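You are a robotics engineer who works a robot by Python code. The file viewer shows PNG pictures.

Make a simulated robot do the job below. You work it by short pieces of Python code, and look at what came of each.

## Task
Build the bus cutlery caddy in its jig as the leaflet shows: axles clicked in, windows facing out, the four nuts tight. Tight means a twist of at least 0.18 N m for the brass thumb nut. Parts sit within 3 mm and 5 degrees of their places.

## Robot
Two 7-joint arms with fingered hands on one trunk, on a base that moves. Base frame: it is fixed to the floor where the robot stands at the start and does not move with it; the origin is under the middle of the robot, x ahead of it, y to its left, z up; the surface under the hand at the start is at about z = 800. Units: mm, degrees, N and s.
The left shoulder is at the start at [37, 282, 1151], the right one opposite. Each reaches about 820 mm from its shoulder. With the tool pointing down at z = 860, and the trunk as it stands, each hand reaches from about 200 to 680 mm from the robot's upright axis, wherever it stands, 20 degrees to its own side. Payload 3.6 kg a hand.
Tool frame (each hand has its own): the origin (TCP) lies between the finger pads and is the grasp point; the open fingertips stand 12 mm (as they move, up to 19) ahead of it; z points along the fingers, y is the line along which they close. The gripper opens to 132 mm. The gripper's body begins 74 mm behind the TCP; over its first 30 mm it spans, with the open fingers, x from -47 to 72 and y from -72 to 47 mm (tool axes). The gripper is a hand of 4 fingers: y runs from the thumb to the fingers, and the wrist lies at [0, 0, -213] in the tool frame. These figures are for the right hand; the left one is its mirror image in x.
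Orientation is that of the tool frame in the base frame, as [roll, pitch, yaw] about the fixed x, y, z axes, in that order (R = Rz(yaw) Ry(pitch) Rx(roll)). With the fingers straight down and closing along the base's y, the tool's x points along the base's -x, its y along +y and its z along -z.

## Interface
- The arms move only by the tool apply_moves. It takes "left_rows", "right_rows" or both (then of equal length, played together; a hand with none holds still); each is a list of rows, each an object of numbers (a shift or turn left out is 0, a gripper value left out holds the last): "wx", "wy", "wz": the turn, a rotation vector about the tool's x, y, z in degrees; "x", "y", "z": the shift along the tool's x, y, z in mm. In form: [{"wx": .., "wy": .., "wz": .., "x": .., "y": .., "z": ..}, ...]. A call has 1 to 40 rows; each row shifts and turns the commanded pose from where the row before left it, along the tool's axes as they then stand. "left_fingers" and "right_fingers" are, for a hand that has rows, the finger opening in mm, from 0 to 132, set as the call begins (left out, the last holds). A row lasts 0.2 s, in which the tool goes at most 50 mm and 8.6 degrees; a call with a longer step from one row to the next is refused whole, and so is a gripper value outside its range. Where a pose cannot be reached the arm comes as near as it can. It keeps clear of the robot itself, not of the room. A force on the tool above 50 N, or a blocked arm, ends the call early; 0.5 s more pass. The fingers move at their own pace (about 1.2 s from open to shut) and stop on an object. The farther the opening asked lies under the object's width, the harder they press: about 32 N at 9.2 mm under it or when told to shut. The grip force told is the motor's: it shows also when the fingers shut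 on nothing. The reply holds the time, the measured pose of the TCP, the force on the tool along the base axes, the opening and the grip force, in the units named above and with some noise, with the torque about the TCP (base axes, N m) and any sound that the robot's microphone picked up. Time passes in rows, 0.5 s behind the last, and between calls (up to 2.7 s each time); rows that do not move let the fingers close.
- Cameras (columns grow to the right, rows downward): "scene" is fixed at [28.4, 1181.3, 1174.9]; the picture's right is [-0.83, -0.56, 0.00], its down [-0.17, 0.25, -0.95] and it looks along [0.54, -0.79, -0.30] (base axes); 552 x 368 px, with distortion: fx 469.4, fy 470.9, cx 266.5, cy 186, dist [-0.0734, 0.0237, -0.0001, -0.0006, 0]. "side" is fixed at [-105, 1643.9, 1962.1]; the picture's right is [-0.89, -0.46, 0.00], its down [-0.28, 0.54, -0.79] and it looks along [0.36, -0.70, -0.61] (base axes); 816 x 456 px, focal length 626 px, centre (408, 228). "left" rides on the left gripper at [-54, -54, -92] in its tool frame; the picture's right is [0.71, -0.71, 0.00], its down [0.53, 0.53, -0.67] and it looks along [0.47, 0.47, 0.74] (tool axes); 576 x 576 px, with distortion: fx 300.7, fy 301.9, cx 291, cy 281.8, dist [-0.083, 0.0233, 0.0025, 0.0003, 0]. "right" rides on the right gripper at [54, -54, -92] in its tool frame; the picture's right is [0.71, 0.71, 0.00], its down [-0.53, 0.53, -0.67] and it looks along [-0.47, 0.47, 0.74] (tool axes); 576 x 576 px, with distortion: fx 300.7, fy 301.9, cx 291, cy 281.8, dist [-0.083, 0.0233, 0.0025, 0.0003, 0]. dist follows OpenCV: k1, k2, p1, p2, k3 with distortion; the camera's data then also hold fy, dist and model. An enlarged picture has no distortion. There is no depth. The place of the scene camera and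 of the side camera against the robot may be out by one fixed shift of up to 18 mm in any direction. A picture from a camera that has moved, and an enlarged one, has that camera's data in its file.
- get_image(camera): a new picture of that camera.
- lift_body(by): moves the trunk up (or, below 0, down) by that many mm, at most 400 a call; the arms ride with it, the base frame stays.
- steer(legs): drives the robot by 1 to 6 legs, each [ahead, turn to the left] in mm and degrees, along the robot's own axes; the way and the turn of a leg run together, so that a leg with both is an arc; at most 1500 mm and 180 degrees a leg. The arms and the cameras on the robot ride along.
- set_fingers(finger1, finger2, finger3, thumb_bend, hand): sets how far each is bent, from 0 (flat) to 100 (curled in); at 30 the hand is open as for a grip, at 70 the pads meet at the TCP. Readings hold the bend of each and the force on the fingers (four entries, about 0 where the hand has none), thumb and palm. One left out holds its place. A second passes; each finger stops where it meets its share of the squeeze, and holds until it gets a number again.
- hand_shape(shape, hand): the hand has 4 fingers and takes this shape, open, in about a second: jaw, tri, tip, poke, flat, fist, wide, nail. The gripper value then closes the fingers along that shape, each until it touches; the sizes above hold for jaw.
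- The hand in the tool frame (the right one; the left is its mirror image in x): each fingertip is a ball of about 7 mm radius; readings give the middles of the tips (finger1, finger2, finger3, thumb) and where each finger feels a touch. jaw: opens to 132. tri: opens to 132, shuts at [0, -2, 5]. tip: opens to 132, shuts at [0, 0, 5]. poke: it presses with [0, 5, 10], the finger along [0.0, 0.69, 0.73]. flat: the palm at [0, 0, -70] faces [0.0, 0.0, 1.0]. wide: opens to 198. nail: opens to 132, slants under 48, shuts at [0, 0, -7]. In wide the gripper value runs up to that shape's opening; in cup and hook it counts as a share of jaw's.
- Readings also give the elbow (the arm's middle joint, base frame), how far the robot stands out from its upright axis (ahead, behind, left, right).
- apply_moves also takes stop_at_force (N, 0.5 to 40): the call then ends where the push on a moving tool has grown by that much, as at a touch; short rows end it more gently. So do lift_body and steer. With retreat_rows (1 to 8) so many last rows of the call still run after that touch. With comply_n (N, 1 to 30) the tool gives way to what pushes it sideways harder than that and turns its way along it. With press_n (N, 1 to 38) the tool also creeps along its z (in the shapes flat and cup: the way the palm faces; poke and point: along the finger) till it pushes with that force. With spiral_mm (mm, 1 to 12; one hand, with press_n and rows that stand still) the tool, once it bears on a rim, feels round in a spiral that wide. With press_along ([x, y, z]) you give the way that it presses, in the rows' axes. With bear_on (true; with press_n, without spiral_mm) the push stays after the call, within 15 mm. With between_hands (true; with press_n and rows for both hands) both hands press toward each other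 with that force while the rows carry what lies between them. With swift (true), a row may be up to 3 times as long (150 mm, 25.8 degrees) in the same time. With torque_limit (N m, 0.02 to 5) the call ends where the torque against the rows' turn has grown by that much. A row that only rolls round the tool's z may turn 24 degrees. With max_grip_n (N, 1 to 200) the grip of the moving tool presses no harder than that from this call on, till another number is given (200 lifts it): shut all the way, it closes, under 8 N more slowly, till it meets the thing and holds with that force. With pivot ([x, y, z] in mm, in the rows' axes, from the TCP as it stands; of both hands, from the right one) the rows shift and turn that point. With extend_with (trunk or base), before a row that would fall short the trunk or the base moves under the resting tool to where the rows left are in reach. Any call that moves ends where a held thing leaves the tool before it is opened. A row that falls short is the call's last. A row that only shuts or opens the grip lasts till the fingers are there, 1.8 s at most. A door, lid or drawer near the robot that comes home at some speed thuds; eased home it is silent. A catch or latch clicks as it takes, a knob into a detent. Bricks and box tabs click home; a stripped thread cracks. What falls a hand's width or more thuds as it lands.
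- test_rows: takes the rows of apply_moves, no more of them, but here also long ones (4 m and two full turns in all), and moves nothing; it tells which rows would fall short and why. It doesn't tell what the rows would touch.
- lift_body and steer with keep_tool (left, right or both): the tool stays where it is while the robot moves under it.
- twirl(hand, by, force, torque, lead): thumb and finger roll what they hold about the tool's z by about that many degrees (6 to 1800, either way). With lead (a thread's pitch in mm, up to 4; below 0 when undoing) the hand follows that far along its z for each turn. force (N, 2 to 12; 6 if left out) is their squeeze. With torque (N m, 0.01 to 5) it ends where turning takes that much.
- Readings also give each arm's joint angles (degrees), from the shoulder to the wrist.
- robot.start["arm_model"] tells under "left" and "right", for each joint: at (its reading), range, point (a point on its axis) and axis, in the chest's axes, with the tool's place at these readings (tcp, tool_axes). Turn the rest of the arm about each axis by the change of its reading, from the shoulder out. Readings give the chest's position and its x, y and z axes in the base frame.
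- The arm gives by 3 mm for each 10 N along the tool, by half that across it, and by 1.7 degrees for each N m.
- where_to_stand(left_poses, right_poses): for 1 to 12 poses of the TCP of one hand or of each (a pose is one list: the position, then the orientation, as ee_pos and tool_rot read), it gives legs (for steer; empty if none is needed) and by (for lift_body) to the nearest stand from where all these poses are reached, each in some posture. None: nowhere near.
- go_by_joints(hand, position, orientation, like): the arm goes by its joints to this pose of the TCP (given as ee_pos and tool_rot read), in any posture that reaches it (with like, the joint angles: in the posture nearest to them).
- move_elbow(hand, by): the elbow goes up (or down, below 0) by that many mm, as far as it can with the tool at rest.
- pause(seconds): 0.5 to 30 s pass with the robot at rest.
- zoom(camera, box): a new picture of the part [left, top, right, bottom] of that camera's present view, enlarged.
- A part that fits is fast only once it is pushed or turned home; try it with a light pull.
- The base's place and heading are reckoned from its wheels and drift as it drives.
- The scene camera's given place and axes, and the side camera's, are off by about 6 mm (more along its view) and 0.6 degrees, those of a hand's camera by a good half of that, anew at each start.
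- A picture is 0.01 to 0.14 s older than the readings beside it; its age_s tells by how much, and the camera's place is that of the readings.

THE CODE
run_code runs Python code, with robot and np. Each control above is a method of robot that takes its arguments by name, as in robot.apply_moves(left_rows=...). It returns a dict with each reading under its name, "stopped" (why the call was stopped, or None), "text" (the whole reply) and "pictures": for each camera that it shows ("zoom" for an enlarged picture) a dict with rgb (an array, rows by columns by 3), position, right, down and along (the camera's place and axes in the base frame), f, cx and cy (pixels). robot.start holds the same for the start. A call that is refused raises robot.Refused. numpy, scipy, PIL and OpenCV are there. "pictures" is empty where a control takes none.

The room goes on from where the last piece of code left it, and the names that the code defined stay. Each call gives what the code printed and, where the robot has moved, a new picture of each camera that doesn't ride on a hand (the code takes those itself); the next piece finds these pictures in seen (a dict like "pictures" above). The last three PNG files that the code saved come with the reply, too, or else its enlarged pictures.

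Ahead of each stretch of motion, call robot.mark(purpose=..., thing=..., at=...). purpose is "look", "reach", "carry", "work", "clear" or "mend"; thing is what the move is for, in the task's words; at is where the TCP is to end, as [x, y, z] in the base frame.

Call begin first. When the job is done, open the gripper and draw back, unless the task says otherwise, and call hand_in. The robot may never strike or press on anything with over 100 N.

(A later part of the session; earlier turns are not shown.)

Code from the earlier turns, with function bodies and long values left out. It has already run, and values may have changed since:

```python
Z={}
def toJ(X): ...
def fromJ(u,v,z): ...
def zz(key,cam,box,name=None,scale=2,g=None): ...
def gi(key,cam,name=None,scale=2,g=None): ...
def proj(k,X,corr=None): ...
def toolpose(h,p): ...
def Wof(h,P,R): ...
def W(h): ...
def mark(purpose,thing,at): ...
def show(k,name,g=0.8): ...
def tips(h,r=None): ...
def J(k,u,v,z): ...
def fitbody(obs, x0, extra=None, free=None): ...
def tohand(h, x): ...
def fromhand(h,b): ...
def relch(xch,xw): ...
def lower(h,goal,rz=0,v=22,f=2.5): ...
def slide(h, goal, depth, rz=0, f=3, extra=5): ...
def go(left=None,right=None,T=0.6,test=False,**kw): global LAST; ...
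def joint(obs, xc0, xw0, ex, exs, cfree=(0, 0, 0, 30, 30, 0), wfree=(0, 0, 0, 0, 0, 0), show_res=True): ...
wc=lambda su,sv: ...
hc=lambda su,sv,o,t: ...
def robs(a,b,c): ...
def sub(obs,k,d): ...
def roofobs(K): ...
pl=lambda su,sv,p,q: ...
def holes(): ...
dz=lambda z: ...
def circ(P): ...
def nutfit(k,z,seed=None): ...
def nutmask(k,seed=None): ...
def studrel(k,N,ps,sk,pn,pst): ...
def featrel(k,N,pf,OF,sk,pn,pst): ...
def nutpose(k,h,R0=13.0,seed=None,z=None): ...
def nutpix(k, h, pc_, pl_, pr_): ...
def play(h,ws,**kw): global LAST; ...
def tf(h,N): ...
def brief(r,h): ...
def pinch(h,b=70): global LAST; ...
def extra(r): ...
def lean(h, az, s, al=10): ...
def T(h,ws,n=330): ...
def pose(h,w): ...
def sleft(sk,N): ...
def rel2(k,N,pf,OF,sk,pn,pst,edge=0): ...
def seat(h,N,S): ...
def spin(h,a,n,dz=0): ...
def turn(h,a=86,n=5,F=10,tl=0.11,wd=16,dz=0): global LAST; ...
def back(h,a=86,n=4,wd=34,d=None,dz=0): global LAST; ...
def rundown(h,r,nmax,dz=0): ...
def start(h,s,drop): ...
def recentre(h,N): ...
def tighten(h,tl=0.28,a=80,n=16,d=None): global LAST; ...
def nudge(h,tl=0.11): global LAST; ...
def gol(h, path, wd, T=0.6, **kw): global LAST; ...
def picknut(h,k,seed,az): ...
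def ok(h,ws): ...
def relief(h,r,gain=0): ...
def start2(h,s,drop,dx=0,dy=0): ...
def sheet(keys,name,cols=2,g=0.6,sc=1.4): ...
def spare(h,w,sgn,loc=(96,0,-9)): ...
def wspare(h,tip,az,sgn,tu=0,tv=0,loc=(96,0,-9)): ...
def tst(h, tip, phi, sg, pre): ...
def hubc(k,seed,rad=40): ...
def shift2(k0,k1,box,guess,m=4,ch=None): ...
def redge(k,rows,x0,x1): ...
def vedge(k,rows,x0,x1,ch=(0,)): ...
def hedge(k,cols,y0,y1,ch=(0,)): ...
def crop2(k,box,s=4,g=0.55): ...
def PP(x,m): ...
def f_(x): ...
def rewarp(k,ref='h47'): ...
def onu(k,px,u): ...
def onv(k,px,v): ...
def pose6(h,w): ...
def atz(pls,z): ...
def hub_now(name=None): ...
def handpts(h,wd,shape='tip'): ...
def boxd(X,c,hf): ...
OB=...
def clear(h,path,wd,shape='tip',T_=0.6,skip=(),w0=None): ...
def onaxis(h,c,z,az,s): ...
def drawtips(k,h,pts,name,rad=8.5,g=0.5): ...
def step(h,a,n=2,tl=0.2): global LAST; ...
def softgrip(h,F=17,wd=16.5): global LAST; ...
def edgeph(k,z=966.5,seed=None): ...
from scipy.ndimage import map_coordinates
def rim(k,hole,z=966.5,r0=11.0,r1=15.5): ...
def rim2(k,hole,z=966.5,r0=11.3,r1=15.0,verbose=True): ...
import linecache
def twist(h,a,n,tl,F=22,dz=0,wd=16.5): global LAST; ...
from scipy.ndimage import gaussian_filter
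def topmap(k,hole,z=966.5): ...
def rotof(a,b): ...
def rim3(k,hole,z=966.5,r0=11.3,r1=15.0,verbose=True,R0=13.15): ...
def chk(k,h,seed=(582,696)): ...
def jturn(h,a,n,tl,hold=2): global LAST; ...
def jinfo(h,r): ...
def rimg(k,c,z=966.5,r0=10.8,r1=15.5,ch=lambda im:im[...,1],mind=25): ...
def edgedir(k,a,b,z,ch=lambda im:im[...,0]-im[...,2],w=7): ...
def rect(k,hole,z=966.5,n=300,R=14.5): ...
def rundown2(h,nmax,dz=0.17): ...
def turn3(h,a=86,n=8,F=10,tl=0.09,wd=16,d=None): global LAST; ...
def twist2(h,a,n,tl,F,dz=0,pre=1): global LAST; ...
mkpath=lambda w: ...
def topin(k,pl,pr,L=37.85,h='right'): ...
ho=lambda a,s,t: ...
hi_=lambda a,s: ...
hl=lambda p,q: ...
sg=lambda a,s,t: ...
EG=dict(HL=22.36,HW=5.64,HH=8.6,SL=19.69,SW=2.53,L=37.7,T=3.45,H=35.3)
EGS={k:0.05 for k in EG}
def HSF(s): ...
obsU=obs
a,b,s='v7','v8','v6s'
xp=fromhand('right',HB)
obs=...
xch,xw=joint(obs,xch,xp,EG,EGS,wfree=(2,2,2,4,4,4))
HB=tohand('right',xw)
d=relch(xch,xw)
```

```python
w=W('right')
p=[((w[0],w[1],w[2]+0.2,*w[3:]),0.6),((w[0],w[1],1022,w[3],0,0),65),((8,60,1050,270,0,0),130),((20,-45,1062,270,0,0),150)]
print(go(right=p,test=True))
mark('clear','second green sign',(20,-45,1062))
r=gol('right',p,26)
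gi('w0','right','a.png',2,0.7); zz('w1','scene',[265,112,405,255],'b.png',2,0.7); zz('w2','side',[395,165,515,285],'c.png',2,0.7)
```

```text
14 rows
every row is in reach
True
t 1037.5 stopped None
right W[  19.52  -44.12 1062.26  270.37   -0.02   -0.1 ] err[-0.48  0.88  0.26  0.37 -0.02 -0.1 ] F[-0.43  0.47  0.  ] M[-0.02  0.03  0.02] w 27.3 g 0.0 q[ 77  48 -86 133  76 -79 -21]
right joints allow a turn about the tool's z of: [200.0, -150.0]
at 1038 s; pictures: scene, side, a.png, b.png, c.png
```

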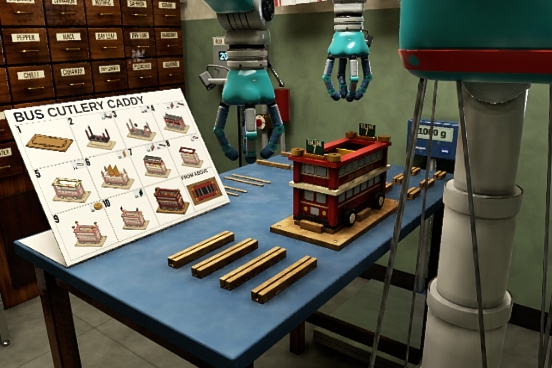

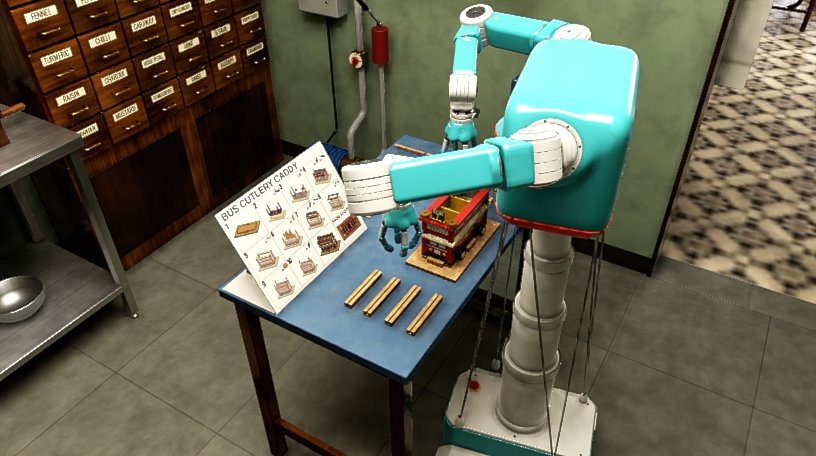

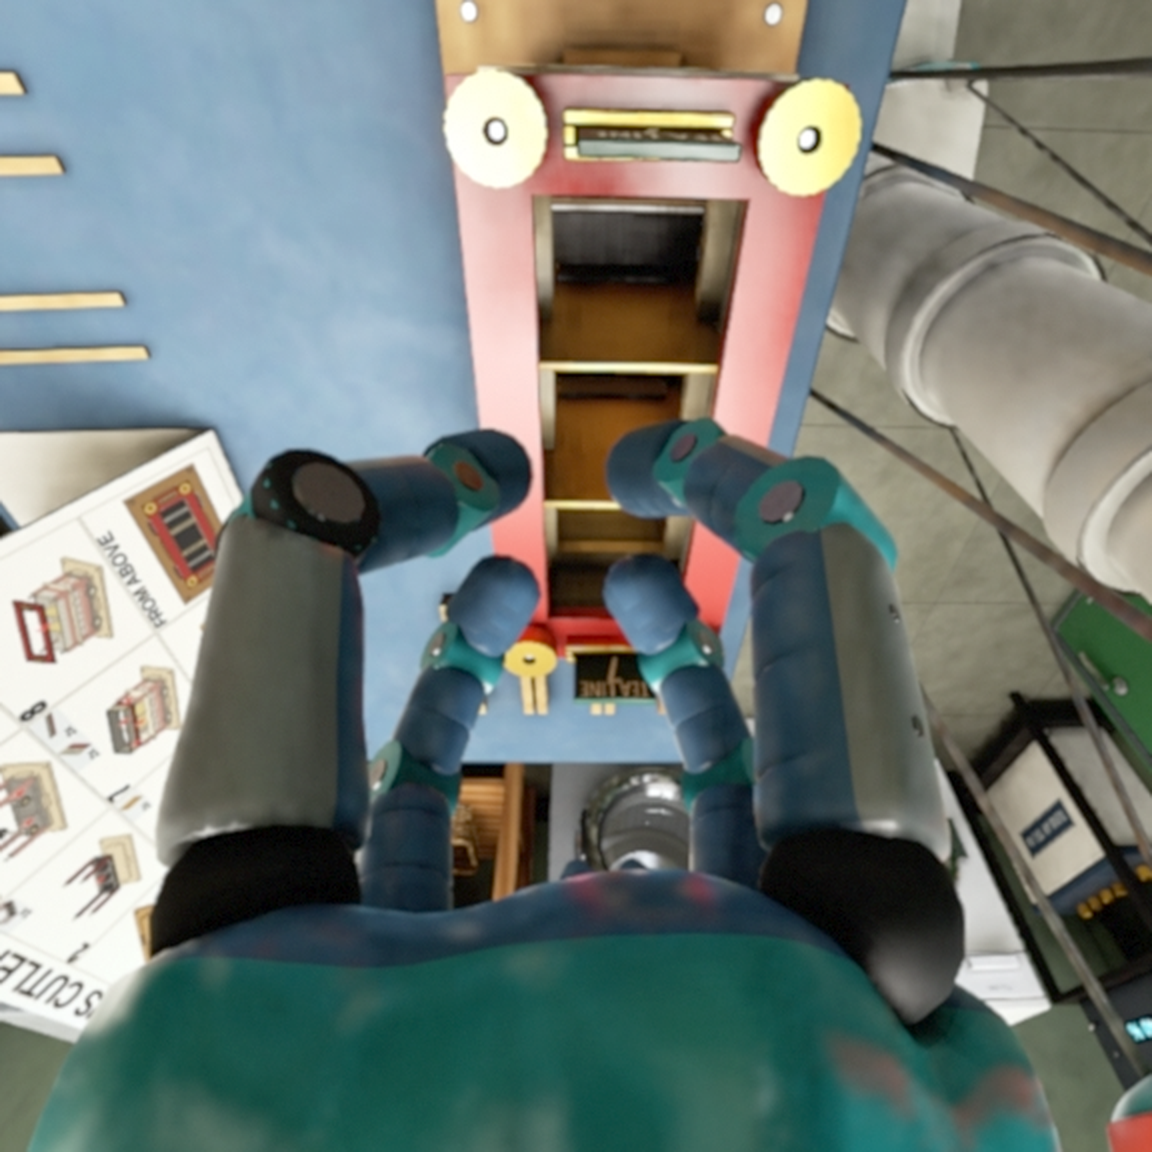

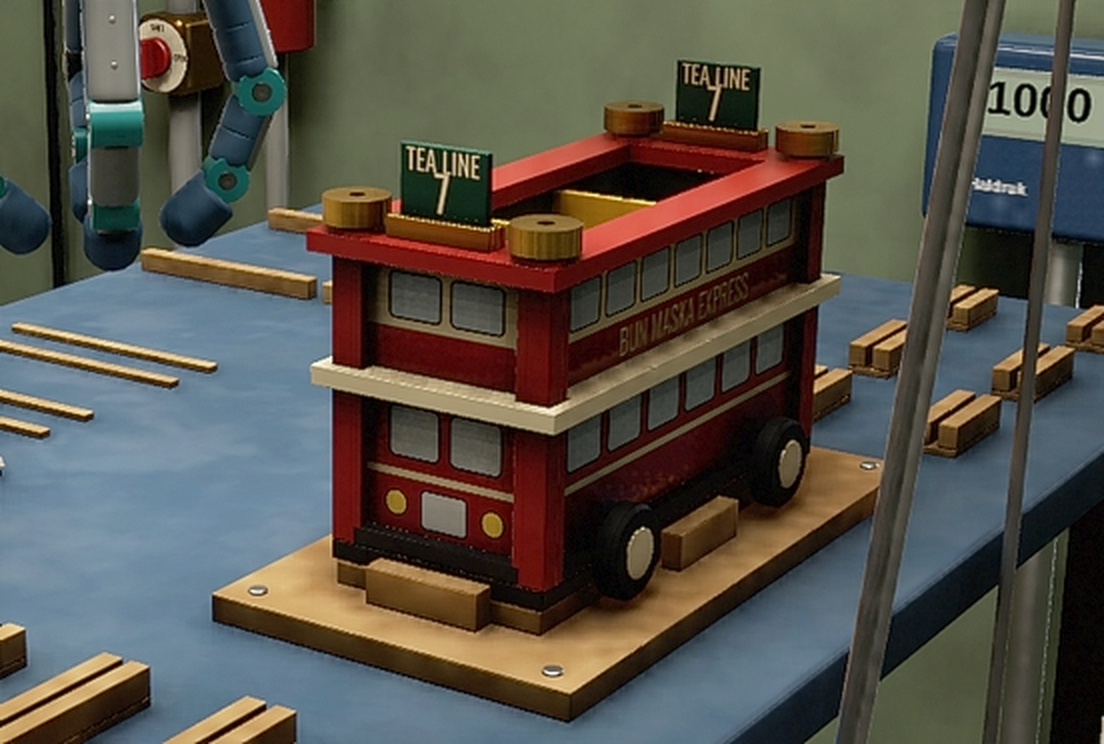

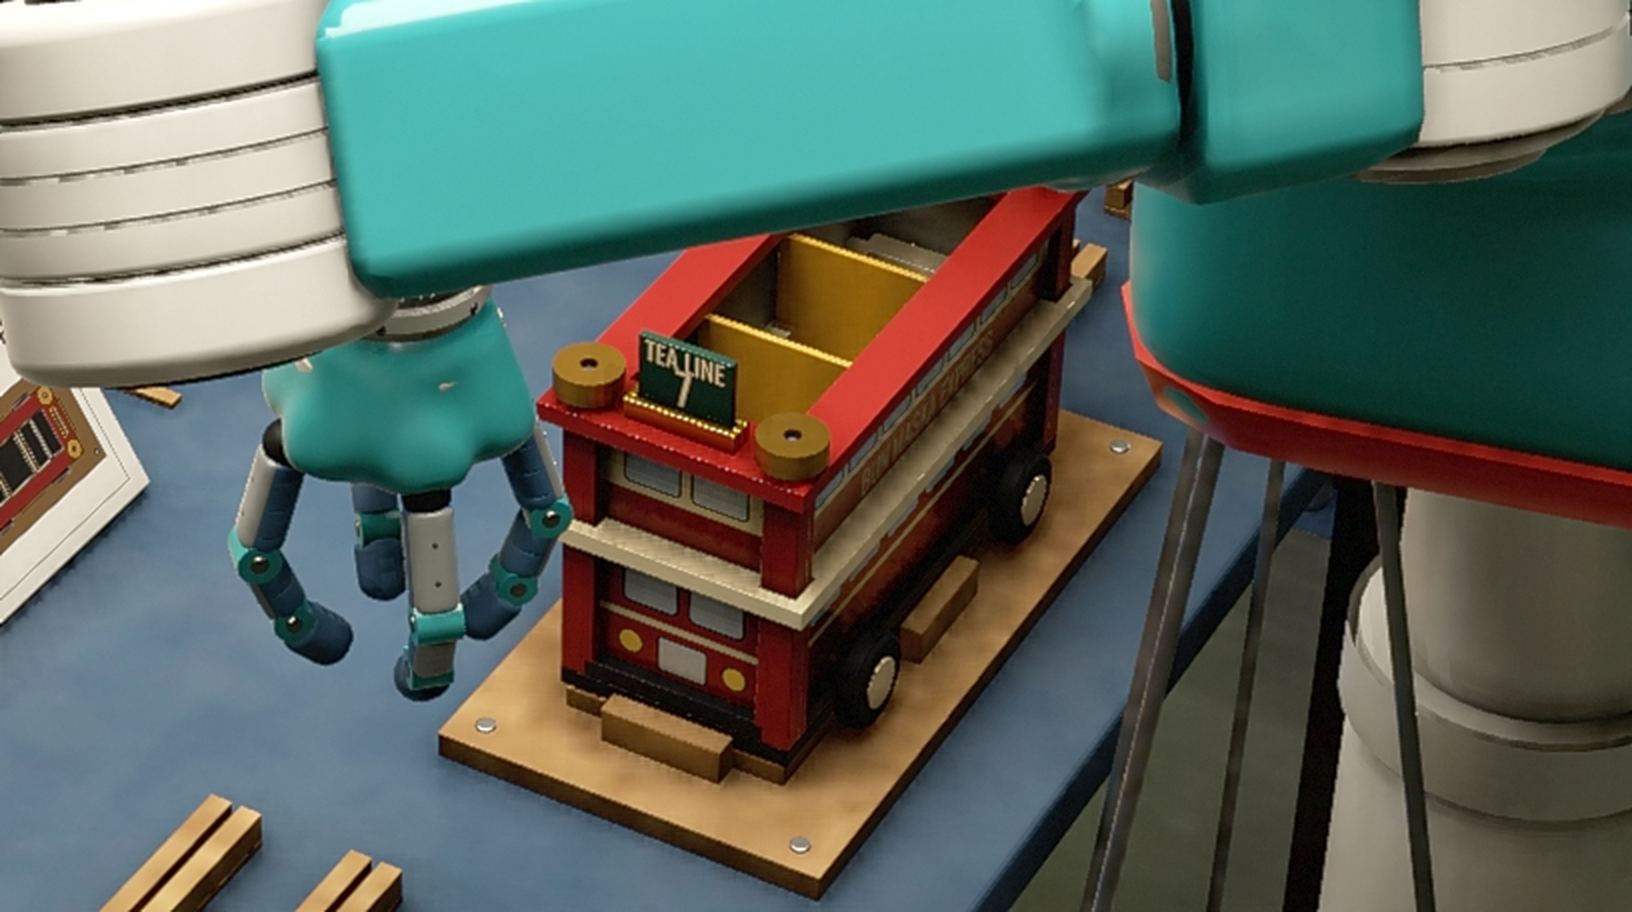

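```python
RC_=lambda a,b,z=0:(a*53.75,b*118.74,z); NU=lambda a,b:(a*40.88,b*105.93,13)
obs=[('w1',(307,231),RC_(1,1)),('w1',(555,272),RC_(-1,1)),('w1',(844,158),RC_(-1,-1)),('w1',(357,194),NU(1,1)),('w1',(546,223),NU(-1,1)),('w1',(634,105),NU(1,-1)),('w1',(808,126),NU(-1,-1)),
('w2',(538,403),RC_(1,1)),('w2',(809,498),RC_(-1,1)),('w2',(589,362),NU(1,1)),('w2',(793,435),NU(-1,1))]
x,res=fitbody(obs,[0,0,953.5,0,0,0]); print('bus',x.round(2)); print(res.round(0).tolist())
print('jig screws',[J('w1',*p,811).round(1) for p in((258,591),(552,671),(870,465))],[J('w2',*p,811).round(1) for p in((485,725),(800,845),(1120,447))])
zz('w3','right',[212,25,288,101]); zz('w4','right',[368,30,444,106]); zz('w5','right',[270,30,384,110],'a.png',2,0.8)
rimg('w3',(41,-106),ch=lambda im:im[...,1]); rimg('w4',(-41,-106),ch=lambda im:im[...,1])
zz('w6','scene',[300,160,392,235],'b.png',2,0.6); zz('w7','scene',[290,127,341,165],'c.png',2,0.7)
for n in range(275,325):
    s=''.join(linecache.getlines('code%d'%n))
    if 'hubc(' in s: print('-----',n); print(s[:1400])
```

```text
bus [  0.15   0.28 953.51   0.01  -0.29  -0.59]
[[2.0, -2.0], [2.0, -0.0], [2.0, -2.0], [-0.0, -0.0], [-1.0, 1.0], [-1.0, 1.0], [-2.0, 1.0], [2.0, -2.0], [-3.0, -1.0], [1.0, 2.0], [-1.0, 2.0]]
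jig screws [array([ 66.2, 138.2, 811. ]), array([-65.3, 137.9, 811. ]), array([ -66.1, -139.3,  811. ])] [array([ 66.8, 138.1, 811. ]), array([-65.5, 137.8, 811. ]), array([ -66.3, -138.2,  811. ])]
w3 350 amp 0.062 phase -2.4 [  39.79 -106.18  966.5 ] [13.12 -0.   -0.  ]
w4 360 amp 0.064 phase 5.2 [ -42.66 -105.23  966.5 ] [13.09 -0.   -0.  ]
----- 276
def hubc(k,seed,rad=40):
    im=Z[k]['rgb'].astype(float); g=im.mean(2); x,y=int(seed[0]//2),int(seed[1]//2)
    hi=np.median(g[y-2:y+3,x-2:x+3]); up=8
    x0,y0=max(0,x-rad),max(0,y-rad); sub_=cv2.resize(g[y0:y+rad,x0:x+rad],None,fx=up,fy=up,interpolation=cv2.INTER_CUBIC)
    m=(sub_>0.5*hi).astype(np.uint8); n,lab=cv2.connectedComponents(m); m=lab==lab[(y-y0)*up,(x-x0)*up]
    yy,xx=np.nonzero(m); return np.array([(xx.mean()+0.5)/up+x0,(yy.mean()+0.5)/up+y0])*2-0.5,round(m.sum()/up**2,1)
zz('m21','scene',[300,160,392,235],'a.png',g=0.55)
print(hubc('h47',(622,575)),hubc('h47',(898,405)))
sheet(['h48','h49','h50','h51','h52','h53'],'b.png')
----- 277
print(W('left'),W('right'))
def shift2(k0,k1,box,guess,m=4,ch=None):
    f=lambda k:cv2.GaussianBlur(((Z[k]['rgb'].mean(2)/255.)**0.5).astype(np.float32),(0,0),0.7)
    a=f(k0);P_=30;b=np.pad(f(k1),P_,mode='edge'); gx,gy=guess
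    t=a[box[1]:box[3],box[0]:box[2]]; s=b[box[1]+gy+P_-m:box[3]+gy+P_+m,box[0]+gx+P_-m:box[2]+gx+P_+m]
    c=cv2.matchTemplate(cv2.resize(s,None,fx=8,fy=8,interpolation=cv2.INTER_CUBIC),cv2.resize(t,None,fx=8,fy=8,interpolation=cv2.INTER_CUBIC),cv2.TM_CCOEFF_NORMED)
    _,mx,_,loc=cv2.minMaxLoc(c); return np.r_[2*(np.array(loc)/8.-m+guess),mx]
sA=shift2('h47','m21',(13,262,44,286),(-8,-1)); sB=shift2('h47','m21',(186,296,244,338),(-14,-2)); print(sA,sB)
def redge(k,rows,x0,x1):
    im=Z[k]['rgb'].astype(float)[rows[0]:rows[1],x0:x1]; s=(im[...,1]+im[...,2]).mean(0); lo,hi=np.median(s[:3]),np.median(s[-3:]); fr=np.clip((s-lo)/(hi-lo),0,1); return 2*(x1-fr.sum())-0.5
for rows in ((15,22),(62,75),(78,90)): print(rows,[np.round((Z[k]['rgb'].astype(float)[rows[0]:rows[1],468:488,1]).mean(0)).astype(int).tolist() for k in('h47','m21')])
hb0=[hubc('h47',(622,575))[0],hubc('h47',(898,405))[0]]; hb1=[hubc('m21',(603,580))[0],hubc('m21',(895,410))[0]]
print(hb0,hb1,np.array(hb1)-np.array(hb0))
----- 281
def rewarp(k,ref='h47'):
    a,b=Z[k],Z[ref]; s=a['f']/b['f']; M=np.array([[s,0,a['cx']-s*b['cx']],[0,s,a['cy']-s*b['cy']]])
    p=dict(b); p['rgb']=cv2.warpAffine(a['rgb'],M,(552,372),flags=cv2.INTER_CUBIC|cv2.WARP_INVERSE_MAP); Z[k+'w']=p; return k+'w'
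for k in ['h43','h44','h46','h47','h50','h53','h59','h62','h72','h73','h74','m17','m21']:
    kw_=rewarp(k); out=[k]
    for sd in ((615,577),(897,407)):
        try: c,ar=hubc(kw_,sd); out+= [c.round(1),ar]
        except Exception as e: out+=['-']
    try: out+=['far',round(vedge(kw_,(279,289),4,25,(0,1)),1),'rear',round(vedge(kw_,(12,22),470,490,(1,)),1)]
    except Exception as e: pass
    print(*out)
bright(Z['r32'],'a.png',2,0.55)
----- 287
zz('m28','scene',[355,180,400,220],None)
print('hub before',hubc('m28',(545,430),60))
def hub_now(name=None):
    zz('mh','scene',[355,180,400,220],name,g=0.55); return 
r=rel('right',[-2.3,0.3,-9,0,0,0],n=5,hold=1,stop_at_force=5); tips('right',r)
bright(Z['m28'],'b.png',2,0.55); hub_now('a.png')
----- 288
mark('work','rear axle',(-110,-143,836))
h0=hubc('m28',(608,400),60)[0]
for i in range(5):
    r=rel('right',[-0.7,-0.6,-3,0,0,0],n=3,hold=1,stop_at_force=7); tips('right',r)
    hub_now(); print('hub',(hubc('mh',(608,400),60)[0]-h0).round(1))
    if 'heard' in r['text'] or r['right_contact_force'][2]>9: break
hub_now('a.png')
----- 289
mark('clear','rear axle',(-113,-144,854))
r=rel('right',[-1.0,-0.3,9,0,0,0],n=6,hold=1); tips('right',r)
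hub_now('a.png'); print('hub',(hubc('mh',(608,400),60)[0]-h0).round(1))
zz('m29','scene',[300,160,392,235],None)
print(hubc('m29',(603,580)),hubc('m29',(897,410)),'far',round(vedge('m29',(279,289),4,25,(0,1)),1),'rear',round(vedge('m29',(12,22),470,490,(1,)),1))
at 1038 s; pictures: a.png, b.png, c.png
```

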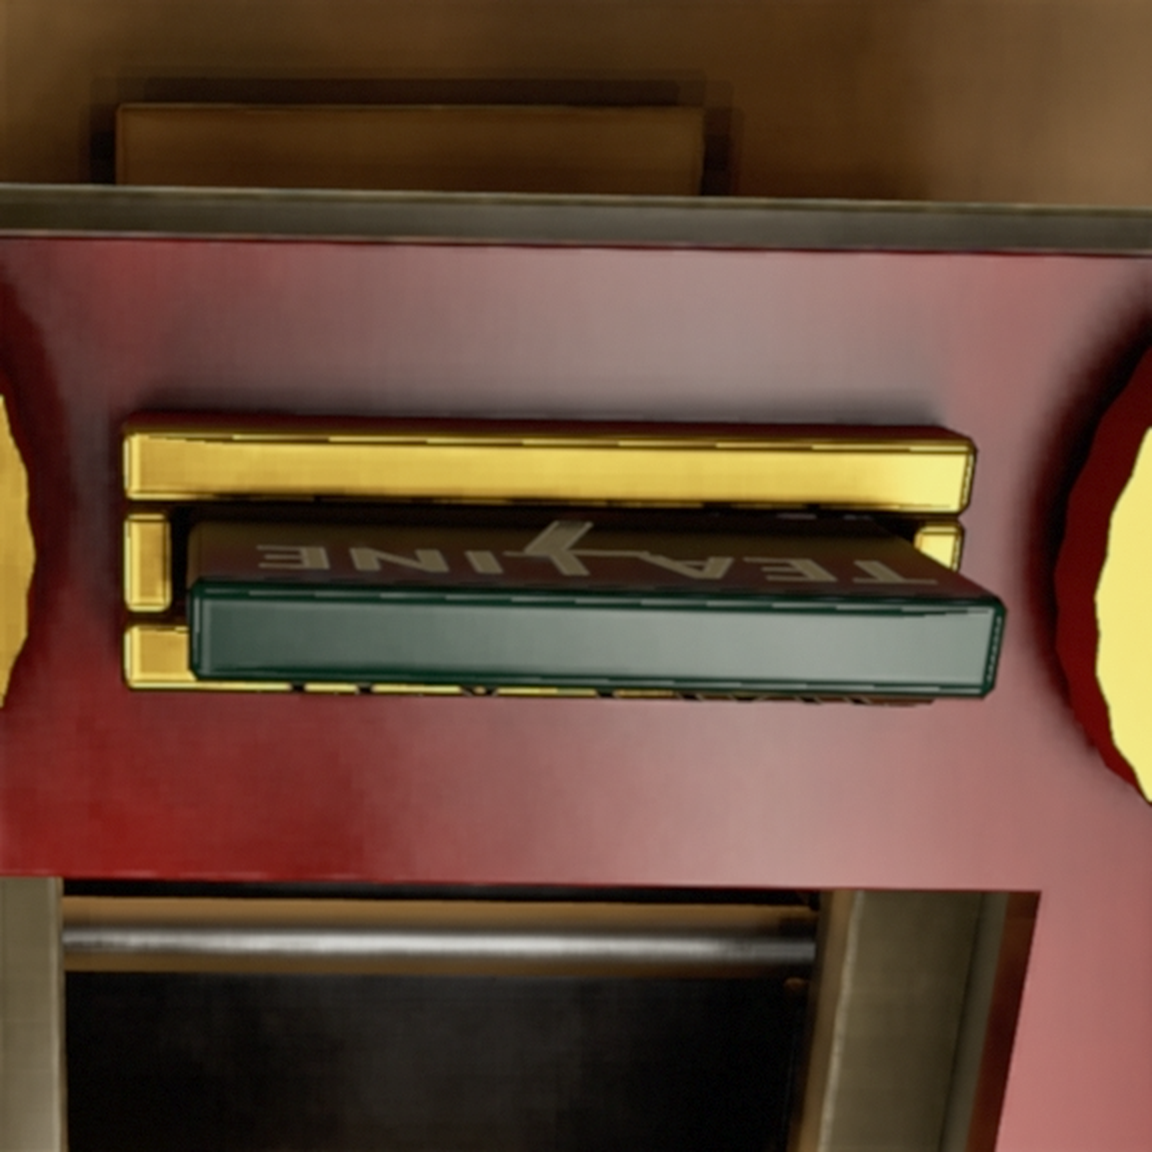

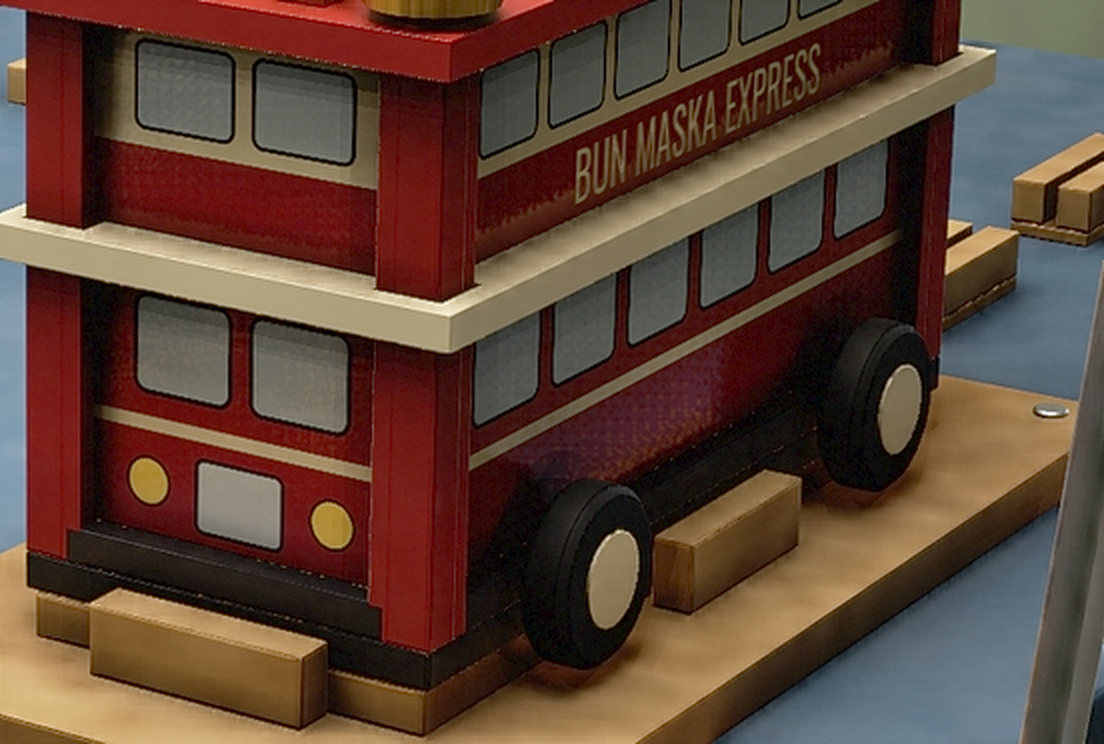

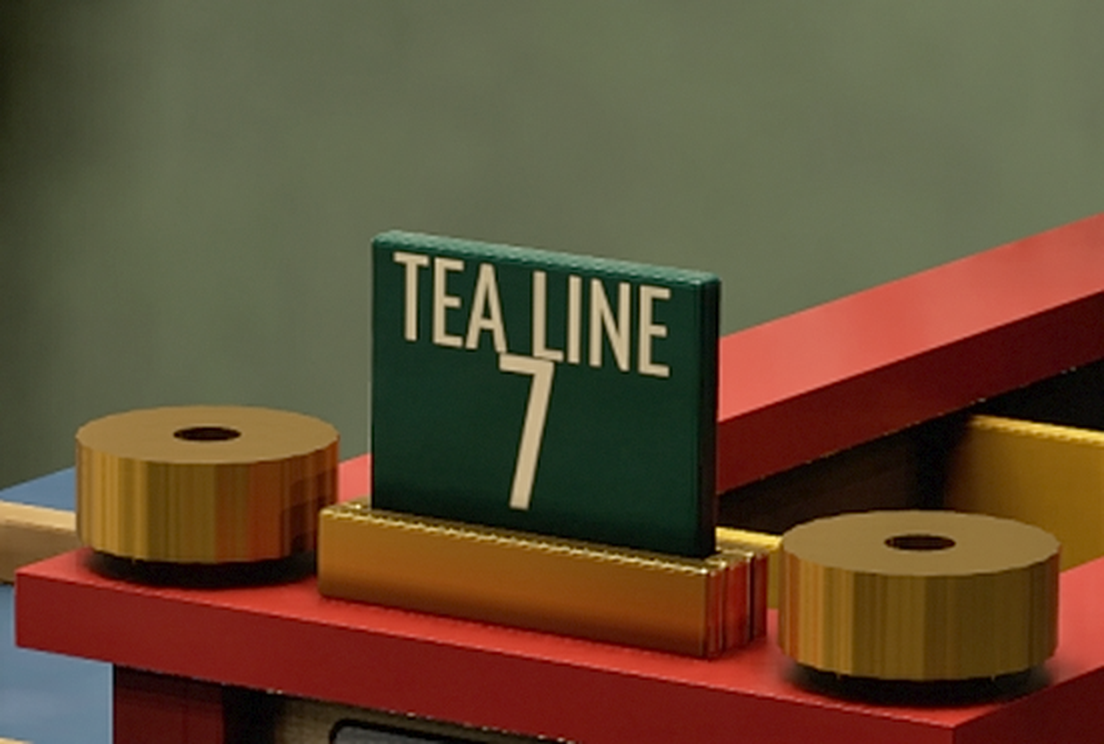

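```python
def phase_any(k,nut):
    p=Z[k]; hh=p['cam']; P,R=toolpose(hh,p); w=Wof(hh,P,R)
    c=toJ(P+R@np.array([0,0.9,1.5])); pc=proj(k,fromJ(c[0],c[1],966.5 if abs(w[2]-968)<6 else w[2]-2))
    im=p['rgb'].astype(float); s2=im[...,1]-im[...,2]; z=c[2]
    A=np.radians(np.arange(0,360,1.)); rs=np.arange(10.8,15.5,0.02); t=np.linspace(0,1,len(rs))[:,None]
    for it in range(4):
        p0=proj(k,np.array([fromJ(c[0]+rs[0]*np.cos(a),c[1]+rs[0]*np.sin(a),z) for a in A])); p1=proj(k,np.array([fromJ(c[0]+rs[-1]*np.cos(a),c[1]+rs[-1]*np.sin(a),z) for a in A])); out=[]
        for a,b in zip(p0,p1):
            q=(a*(1-t)+b*t+0.5)/p['scale']-0.5; v=map_coordinates(s2,[q[:,1],q[:,0]],order=1); hi=v[:25].mean(); lo=v[-25:].mean()
            out.append(rs[0]+0.02*np.sum(v>(hi+lo)/2) if hi-lo>16 else np.nan)
        rr=np.array(out); g=np.isfinite(rr); X=np.c_[np.ones(360),np.cos(A),np.sin(A)]
        for _ in range(8):
            b=np.linalg.lstsq(X[g],rr[g],rcond=None)[0]; e=rr-X@b; g=np.isfinite(rr)&(np.abs(np.nan_to_num(e,nan=9))<max(0.3,1.3*np.nanstd(e[g])))
        c=c+np.array([b[1],b[2],0])
    e2=np.where(g,e,0); sm=gaussian_filter(e2,6,mode='wrap')/np.maximum(gaussian_filter(g.astype(float),6,mode='wrap'),1e-3); e=e-sm
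    zc=(e[g]*np.exp(24j*A[g])).mean(); print(k,int(p['f']),'az %.1f z %.1f'%(w[3],w[2]),'n',g.sum(),'R %.2f amp %.3f phase %.1f'%(b[0],abs(zc),np.degrees(np.angle(zc))/24))
import warnings; warnings.simplefilter('ignore')
ks=list(Z.keys())
for k in ks:
    p=Z[k]
    if p.get('cam') in('left','right') and p.get('scale')==2 and p['f']<1000:
        try: w=Wof(p['cam'],*toolpose(p['cam'],p))
        except Exception: continue
        if 963<w[2]<973 and abs(abs(w[0])-41)<6 and abs(abs(w[1])-106)<5 and ks.index(k)>425:
            print('(%+d,%+d)'%(np.sign(w[0]),np.sign(w[1])),end=' ')
            try: phase_any(k,None)
            except Exception as e: print(k,'fail')
```

```text
) R280 300 az 207.2 z 970.9 n 290 R 13.15 amp 0.022 phase 7.1
(+1,-1) R281 300 az 444.5 z 967.7 n 351 R 13.43 amp 0.031 phase -0.8
(+1,-1) R282 300 az 263.7 z 969.4 n 360 R 13.45 amp 0.031 phase -1.1
(+1,-1) R283 300 az 180.0 z 969.6 n 305 R 13.11 amp 0.014 phase 3.8
(+1,-1) R285 300 az 221.9 z 970.3 n 360 R 13.17 amp 0.026 phase -3.2
(+1,-1) R286 300 az 264.1 z 969.3 n 358 R 13.31 amp 0.027 phase -3.1
(+1,-1) R287 300 az 179.8 z 968.7 n 273 R 13.10 amp 0.018 phase 1.5
(+1,-1) R288 300 az 180.1 z 969.7 n 264 R 12.97 amp 0.033 phase -6.9
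(+1,-1) R289 300 az 180.1 z 968.9 n 257 R 12.90 amp 0.024 phase 5.7
(+1,-1) R290 300 az 180.6 z 968.6 n 250 R 12.90 amp 0.020 phase 0.6
(+1,-1) R291 300 az 215.0 z 966.9 n 266 R 13.14 amp 0.020 phase 0.3
(+1,-1) R292 300 az 206.5 z 967.5 n 268 R 13.19 amp 0.024 phase -5.8
(+1,-1) n1h 964 az 206.5 z 967.5 n 269 R 13.18 amp 0.055 phase -6.1
(+1,-1) R294 300 az 206.0 z 967.3 n 340 R 13.17 amp 0.023 phase -5.3
(-1,+1) L304 300 az -5.7 z 971.1 n 222 R 12.86 amp 0.023 phase 3.4
(-1,+1) ng 962 az -7.0 z 966.5 n 306 R 13.12 amp 0.053 phase -5.1
(-1,+1) L305 300 az -92.1 z 967.6 n 296 R 13.47 amp 0.023 phase 2.8
(-1,+1) L306 300 az -91.2 z 968.4 n 230 R 13.06 amp 0.023 phase -4.7
(-1,+1) L307 300 az -7.0 z 966.5 n 258 R 13.03 amp 0.020 phase -5.3
(-1,+1) L308 300 az -56.2 z 966.7 n 281 R 13.24 amp 0.024 phase 3.4
(-1,+1) nh 962 az -56.2 z 966.7 n 285 R 13.24 amp 0.051 phase 4.1
(-1,+1) L309 300 az -63.1 z 966.2 n 251 R 13.18 amp 0.024 phase -1.5
(-1,+1) ni 962 az -63.1 z 966.2 n 283 R 13.24 amp 0.050 phase -1.6
(+1,+1) n3b 962 az -63.3 z 968.6 n 321 R 13.12 amp 0.053 phase 4.3
(+1,+1) L320 300 az -5.8 z 971.2 n 162 R 13.24 amp 0.024 phase -7.1
(+1,+1) n2d 962 az -54.3 z 971.9 n 23 R 12.20 amp 0.041 phase -3.2
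(+1,+1) L321 300 az -92.0 z 967.8 n 265 R 13.48 amp 0.023 phase 2.6
(+1,+1) L322 300 az -92.1 z 968.7 n 225 R 13.12 amp 0.014 phase -0.9
(+1,+1) L323 300 az -85.0 z 968.3 n 224 R 12.96 amp 0.021 phase 3.0
(+1,+1) L324 300 az -54.3 z 971.9 n 50 R 12.71 amp 0.046 phase 0.7
(+1,+1) m6 277 az -54.3 z 971.9 n 53 R 12.77 amp 0.056 phase 0.7
(+1,+1) L327 300 az -54.4 z 970.4 n 38 R 13.21 amp 0.024 phase 3.0
(+1,+1) L338 300 az -7.2 z 968.0 n 235 R 13.13 amp 0.024 phase -1.9
(+1,+1) L341 300 az -7.2 z 967.9 n 226 R 13.10 amp 0.021 phase -2.4
(+1,+1) n3c 962 az -78.4 z 966.7 n 247 R 13.26 amp 0.054 phase 1.7
(+1,+1) L343 300 az -7.0 z 966.6 n 238 R 13.36 amp 0.019 phase 1.0
(+1,+1) L344 300 az -7.0 z 967.2 n 226 R 13.19 amp 0.014 phase 1.6
(+1,+1) L346 300 az -7.0 z 965.4 n 215 R 13.38 amp 0.015 phase 5.5
(+1,+1) L350 300 az -27.3 z 966.4 n 319 R 13.39 amp 0.026 phase -5.2
(+1,+1) L351 300 az -27.3 z 969.6 n 172 R 13.04 amp 0.019 phase -4.9
(+1,+1) L352 300 az -27.3 z 967.9 n 299 R 13.18 amp 0.017 phase -4.9
(+1,+1) L354 300 az -27.3 z 968.7 n 317 R 13.27 amp 0.023 phase -5.6
(+1,+1) L355 300 az -27.4 z 968.6 n 311 R 13.26 amp 0.026 phase -5.2
(+1,+1) L357 300 az -78.3 z 968.2 n 330 R 13.15 amp 0.023 phase -4.8
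(+1,+1) L360 300 az -78.3 z 966.5 n 319 R 13.41 amp 0.026 phase 2.6
(+1,+1) L362 300 az -78.4 z 966.8 n 342 R 13.31 amp 0.019 phase 2.1
(+1,+1) L363 300 az -78.4 z 966.9 n 257 R 13.23 amp 0.025 phase 1.2
(+1,+1) L364 300 az -78.4 z 966.7 n 248 R 13.26 amp 0.022 phase 1.4
(+1,+1) L365 300 az -93.0 z 967.3 n 186 R 13.13 amp 0.019 phase 2.2
(+1,+1) n3d 962 az -93.0 z 967.3 n 195 R 13.19 amp 0.048 phase 4.3
(+1,+1) L366 300 az -63.3 z 968.6 n 314 R 13.21 amp 0.022 phase 4.2
(+1,+1) c1 962 az -63.3 z 968.6 n 321 R 13.12 amp 0.054 phase 4.3
(+1,+1) L367 300 az -63.4 z 967.8 n 230 R 13.37 amp 0.030 phase 1.7
(+1,+1) c3 962 az -63.4 z 967.8 n 243 R 13.33 amp 0.051 phase 2.6
(+1,+1) L368 300 az -73.3 z 967.0 n 230 R 13.30 amp 0.020 phase 7.5
(+1,+1) c4 962 az -73.3 z 967.0 n 238 R 13.32 amp 0.057 phase -6.5
(+1,+1) L369 300 az -93.0 z 966.0 n 194 R 13.24 amp 0.019 phase 6.3
(+1,+1) c5 962 az -93.0 z 966.0 n 202 R 13.29 amp 0.052 phase 7.1
(+1,+1) L370 300 az -63.4 z 967.4 n 331 R 13.35 amp 0.027 phase 6.9
(+1,+1) c6 962 az -63.4 z 967.4 n 336 R 13.29 amp 0.056 phase -7.4
(+1,+1) L371 300 az -73.1 z 967.2 n 255 R 13.29 amp 0.025 phase 7.4
(+1,+1) c7 962 az -73.1 z 967.2 n 263 R 13.29 amp 0.054 phase 7.4
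(+1,+1) L372 300 az -73.1 z 965.9 n 252 R 13.40 amp 0.031 phase 7.3
(+1,+1) c8 962 az -73.1 z 965.9 n 261 R 13.37 amp 0.057 phase 7.2
(+1,+1) L373 300 az -81.1 z 966.3 n 228 R 13.40 amp 0.022 phase 5.0
(+1,+1) c9 962 az -81.1 z 966.3 n 222 R 13.43 amp 0.048 phase 4.6
(+1,+1) L374 300 az -88.8 z 966.1 n 200 R 13.32 amp 0.027 phase 0.7
(+1,+1) c10 962 az -88.8 z 966.1 n 197 R 13.42 amp 0.052 phase 1.1
(+1,+1) L375 300 az -95.0 z 966.2 n 196 R 13.27 amp 0.022 phase -3.0
(+1,+1) c11 962 az -95.0 z 966.2 n 202 R 13.36 amp 0.052 phase -2.7
(+1,+1) L376 300 az -98.4 z 966.7 n 222 R 13.30 amp 0.025 phase -4.5
(+1,+1) c12 962 az -98.4 z 966.7 n 220 R 13.37 amp 0.059 phase -5.1
(-1,+1) L378 300 az -0.5 z 967.4 n 305 R 13.26 amp 0.025 phase -1.4
(-1,+1) L379 300 az -0.5 z 967.7 n 195 R 13.24 amp 0.027 phase -0.8
(-1,+1) L380 300 az -12.0 z 966.9 n 182 R 13.01 amp 0.012 phase -2.9
(-1,+1) L381 300 az -24.1 z 965.4 n 159 R 13.33 amp 0.029 phase 2.1
(-1,+1) d6 962 az -24.1 z 965.4 n 179 R 13.36 amp 0.056 phase 1.5
(-1,+1) L382 300 az 2.0 z 968.1 n 268 R 13.17 amp 0.016 phase 0.9
(-1,+1) e1 962 az 2.0 z 968.1 n 263 R 13.16 amp 0.051 phase 1.1
(-1,+1) L383 300 az 2.0 z 968.3 n 213 R 13.06 amp 0.026 phase 1.4
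(-1,+1) e2 962 az 2.0 z 968.3 n 238 R 13.05 amp 0.051 phase 1.8
(-1,+1) L384 300 az -5.8 z 966.6 n 44 R 12.69 amp 0.024 phase -1.7
(-1,+1) e3 962 az -5.8 z 966.6 n 51 R 12.23 amp 0.029 phase -0.4
(-1,+1) L389 300 az 5.2 z 968.5 n 184 R 12.96 amp 0.007 phase 1.3
(-1,+1) f4 962 az 5.2 z 968.5 n 163 R 13.09 amp 0.037 phase -1.1
(-1,+1) L390 300 az -2.6 z 966.7 n 193 R 13.05 amp 0.027 phase -1.2
(-1,+1) f5 962 az -2.6 z 966.7 n 176 R 13.15 amp 0.058 phase -1.9
(-1,+1) L391 300 az -2.5 z 966.4 n 162 R 13.06 amp 0.034 phase -1.8
(-1,+1) f6 962 az -2.5 z 966.4 n 146 R 13.23 amp 0.050 phase -2.1
(-1,+1) L392 300 az -8.0 z 966.8 n 108 R 12.91 amp 0.024 phase 0.1
(-1,+1) f7 962 az -8.0 z 966.8 n 98 R 13.20 amp 0.055 phase -0.9
(-1,+1) f8 300 az -8.0 z 966.8 n 106 R 12.94 amp 0.032 phase 1.1
(-1,+1) L393 300 az 9.1 z 968.5 n 237 R 13.18 amp 0.016 phase 3.9
(-1,+1) g1 962 az 9.1 z 968.5 n 197 R 13.13 amp 0.053 phase 3.0
(-1,+1) L394 300 az 9.2 z 968.2 n 131 R 13.17 amp 0.035 phase 1.9
(-1,+1) g2 962 az 9.2 z 968.2 n 110 R 13.17 amp 0.057 phase 2.8
(-1,+1) L395 300 az 9.2 z 968.2 n 128 R 13.11 amp 0.030 phase 2.0
(-1,+1) g3 962 az 9.2 z 968.2 n 136 R 13.16 amp 0.061 phase 2.8
(-1,+1) L396 300 az 6.6 z 968.2 n 130 R 12.99 amp 0.011 phase -0.5
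(-1,+1) g4 962 az 6.6 z 968.2 n 128 R 13.16 amp 0.049 phase 3.0
(-1,+1) L397 300 az 4.7 z 966.8 n 122 R 13.28 amp 0.018 phase 2.0
(-1,+1) g5 962 az 4.7 z 966.8 n 133 R 13.22 amp 0.037 phase 2.1
(-1,+1) L398 300 az 2.9 z 966.4 n 123 R 13.14 amp 0.012 phase 0.2
(-1,+1) g6 962 az 2.9 z 966.4 n 126 R 13.22 amp 0.052 phase 2.3
(-1,-1) R406 300 az 178.0 z 969.9 n 236 R 13.09 amp 0.022 phase 0.1
(-1,-1) k6 964 az 178.0 z 969.9 n 253 R 13.17 amp 0.049 phase -0.2
(-1,-1) R407 300 az 177.5 z 970.3 n 238 R 12.74 amp 0.024 phase 5.7
(-1,-1) k7 964 az 177.5 z 970.3 n 264 R 12.81 amp 0.048 phase 5.5
(-1,-1) R408 300 az 264.0 z 969.2 n 360 R 13.29 amp 0.029 phase 4.9
(-1,-1) k8 964 az 264.0 z 969.2 n 360 R 13.22 amp 0.056 phase 5.1
(-1,-1) R409 300 az 183.4 z 967.9 n 217 R 12.96 amp 0.021 phase 5.6
(-1,-1) k9 964 az 183.4 z 967.9 n 235 R 13.06 amp 0.051 phase 4.6
(-1,-1) R410 300 az 174.5 z 968.5 n 218 R 12.98 amp 0.028 phase -0.4
(-1,-1) k10 964 az 174.5 z 968.5 n 225 R 13.08 amp 0.051 phase -0.5
(-1,-1) R411 300 az 170.5 z 967.2 n 187 R 13.01 amp 0.025 phase -3.8
(-1,-1) k11 964 az 170.5 z 967.2 n 177 R 13.12 amp 0.046 phase -3.8
(-1,-1) R412 300 az 166.2 z 969.2 n 173 R 13.00 amp 0.026 phase -4.1
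(-1,-1) k12 964 az 166.2 z 969.2 n 157 R 13.11 amp 0.059 phase -4.8
(-1,-1) R413 300 az 169.9 z 967.9 n 200 R 13.02 amp 0.025 phase -3.3
at 1038 s; pictures: none, as the robot has not moved
```

```python
def rearph(tag):
    zz(tag+'a','right',[212,25,288,101]); zz(tag+'b','right',[368,30,444,106])
    rimg(tag+'a',(40,-106),ch=lambda im:im[...,1]); rimg(tag+'b',(-42.5,-105),ch=lambda im:im[...,1])
rearph('x0')
r=robot.pause(seconds=30); print(r['time'],extra(r))
rearph('x1')
zz('x2','right',[245,305,285,345],'a.png',2,0.8); rimg('x2',(42,106),ch=lambda im:im[...,1]-im[...,2])
```

```text
x0a 350 amp 0.062 phase -2.4 [  39.79 -106.18  966.5 ] [13.12  0.   -0.  ]
x0b 360 amp 0.063 phase 5.2 [ -42.66 -105.23  966.5 ] [13.09 -0.   -0.  ]
1067.5 []
x1a 350 amp 0.063 phase -2.4 [  39.88 -106.17  966.5 ] [13.11 -0.   -0.  ]
x1b 360 amp 0.064 phase 5.2 [ -42.56 -105.22  966.5 ] [13.09 -0.   -0.  ]
x2 275 amp 0.060 phase -7.3 [ 42.42 107.76 966.5 ] [13.2  0.   0. ]
at 1068 s; pictures: scene, side, a.png
```

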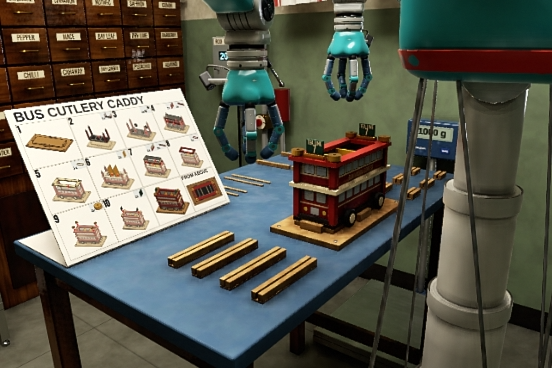

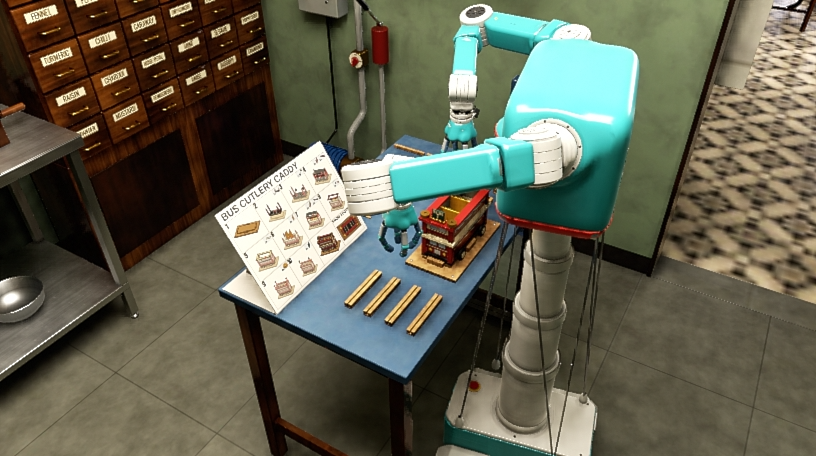

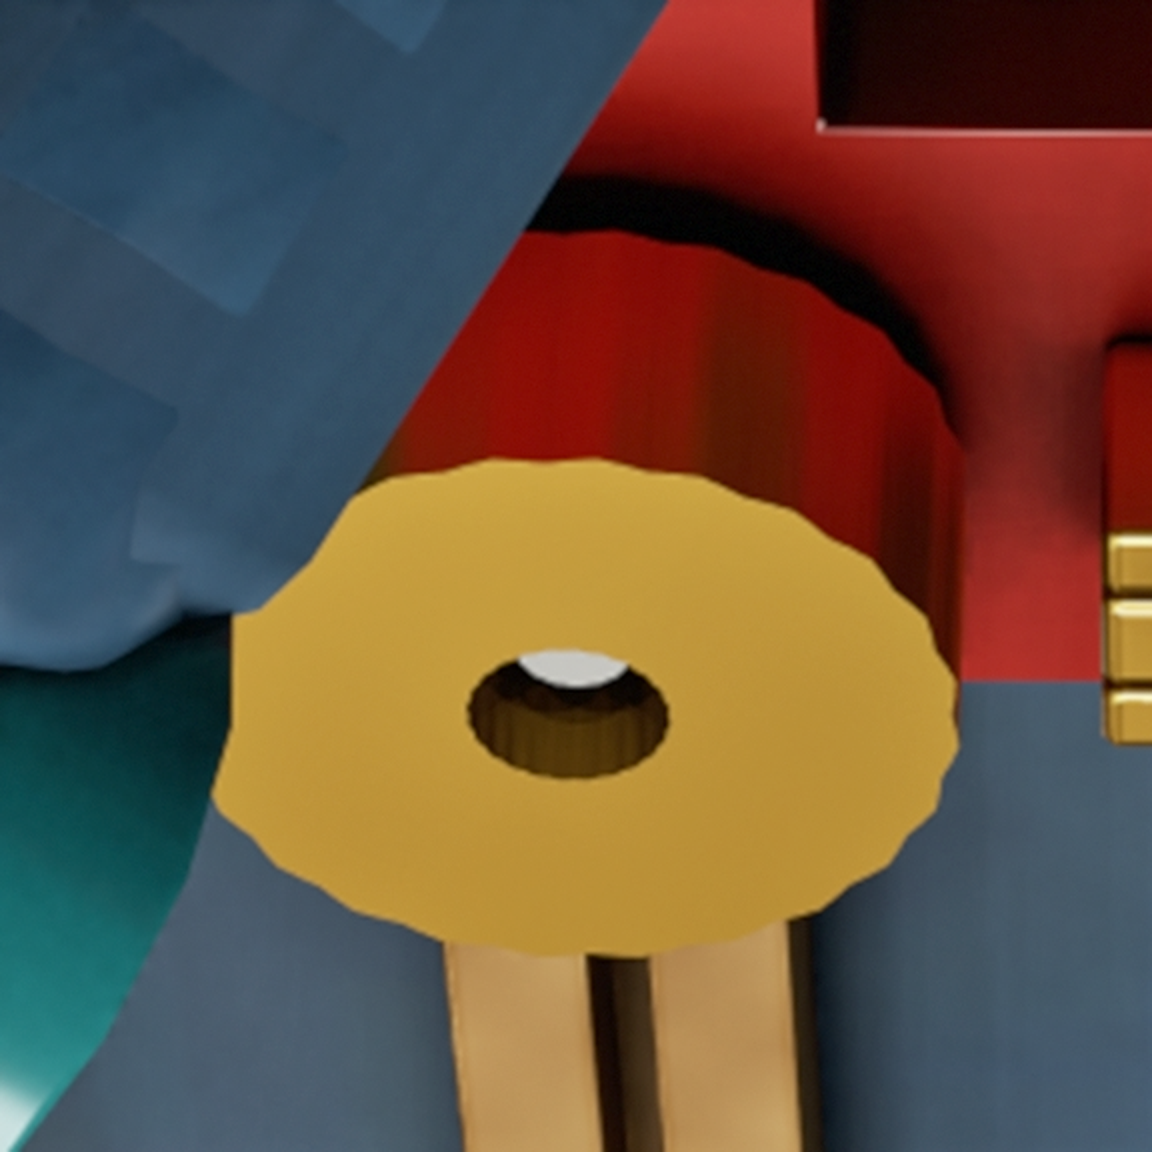

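```python
h='right'
OB['signF']=([1,106,971],[19,2,18])
p=[((-30,-92,1022,276,0,0),120),((-41.5,-105.5,1008,278,0,0),70),((-41.5,-105.5,977,278,0,0),50)]
clear('right',p,33,'jaw'); print(go(right=p,test=True))
mark('work','check the near rear brass thumb nut',(-41.5,-105.5,968))
r=go(right=p,right_fingers=33); tips('right',r)
chk('y0','right',(575,620));
```

```text
{'body': (9.5, 1.0), 'roof': (8.5, 1.0), 'topR': (-4.5, 1.0), 'signR': (3.1, 0.7)}
12 rows
every row is in reach
True
t 1070.3 stopped None
right W[ -39.84 -106.03  976.46  278.13   -0.12    0.11] err[ 1.66 -0.53 -0.54  0.13 -0.12  0.11] F[ 1.36  0.59 -0.1 ] M[-0.01 -0.01  0.02] w 33.3 g 0.1 q[  85   43 -121  141   50  -59   -6]
right joints allow a turn about the tool's z of: [230.0, -210.0]
tips [[22.9, 0.3, 4.9], [0.3, 23.1, 4.7], [-23.4, 0.4, 4.2], [-0.8, -23.0, 5.4]] forces [0.1, 0.1, 0.1, 0.1, 0.0, 0.1] bend [60.0, 60.0, 60.0, 60.0] {}
y0 360 amp 0.060 phase 5.3 centre px [575.3 620.2] top in tool [0.1  1.38 9.38] J [ -41.  -105.3  967.1]
   W [ -39.84 -106.03  976.47  278.13   -0.12    0.11]
at 1070 s; pictures: scene, side, 1795_zoom.png
```

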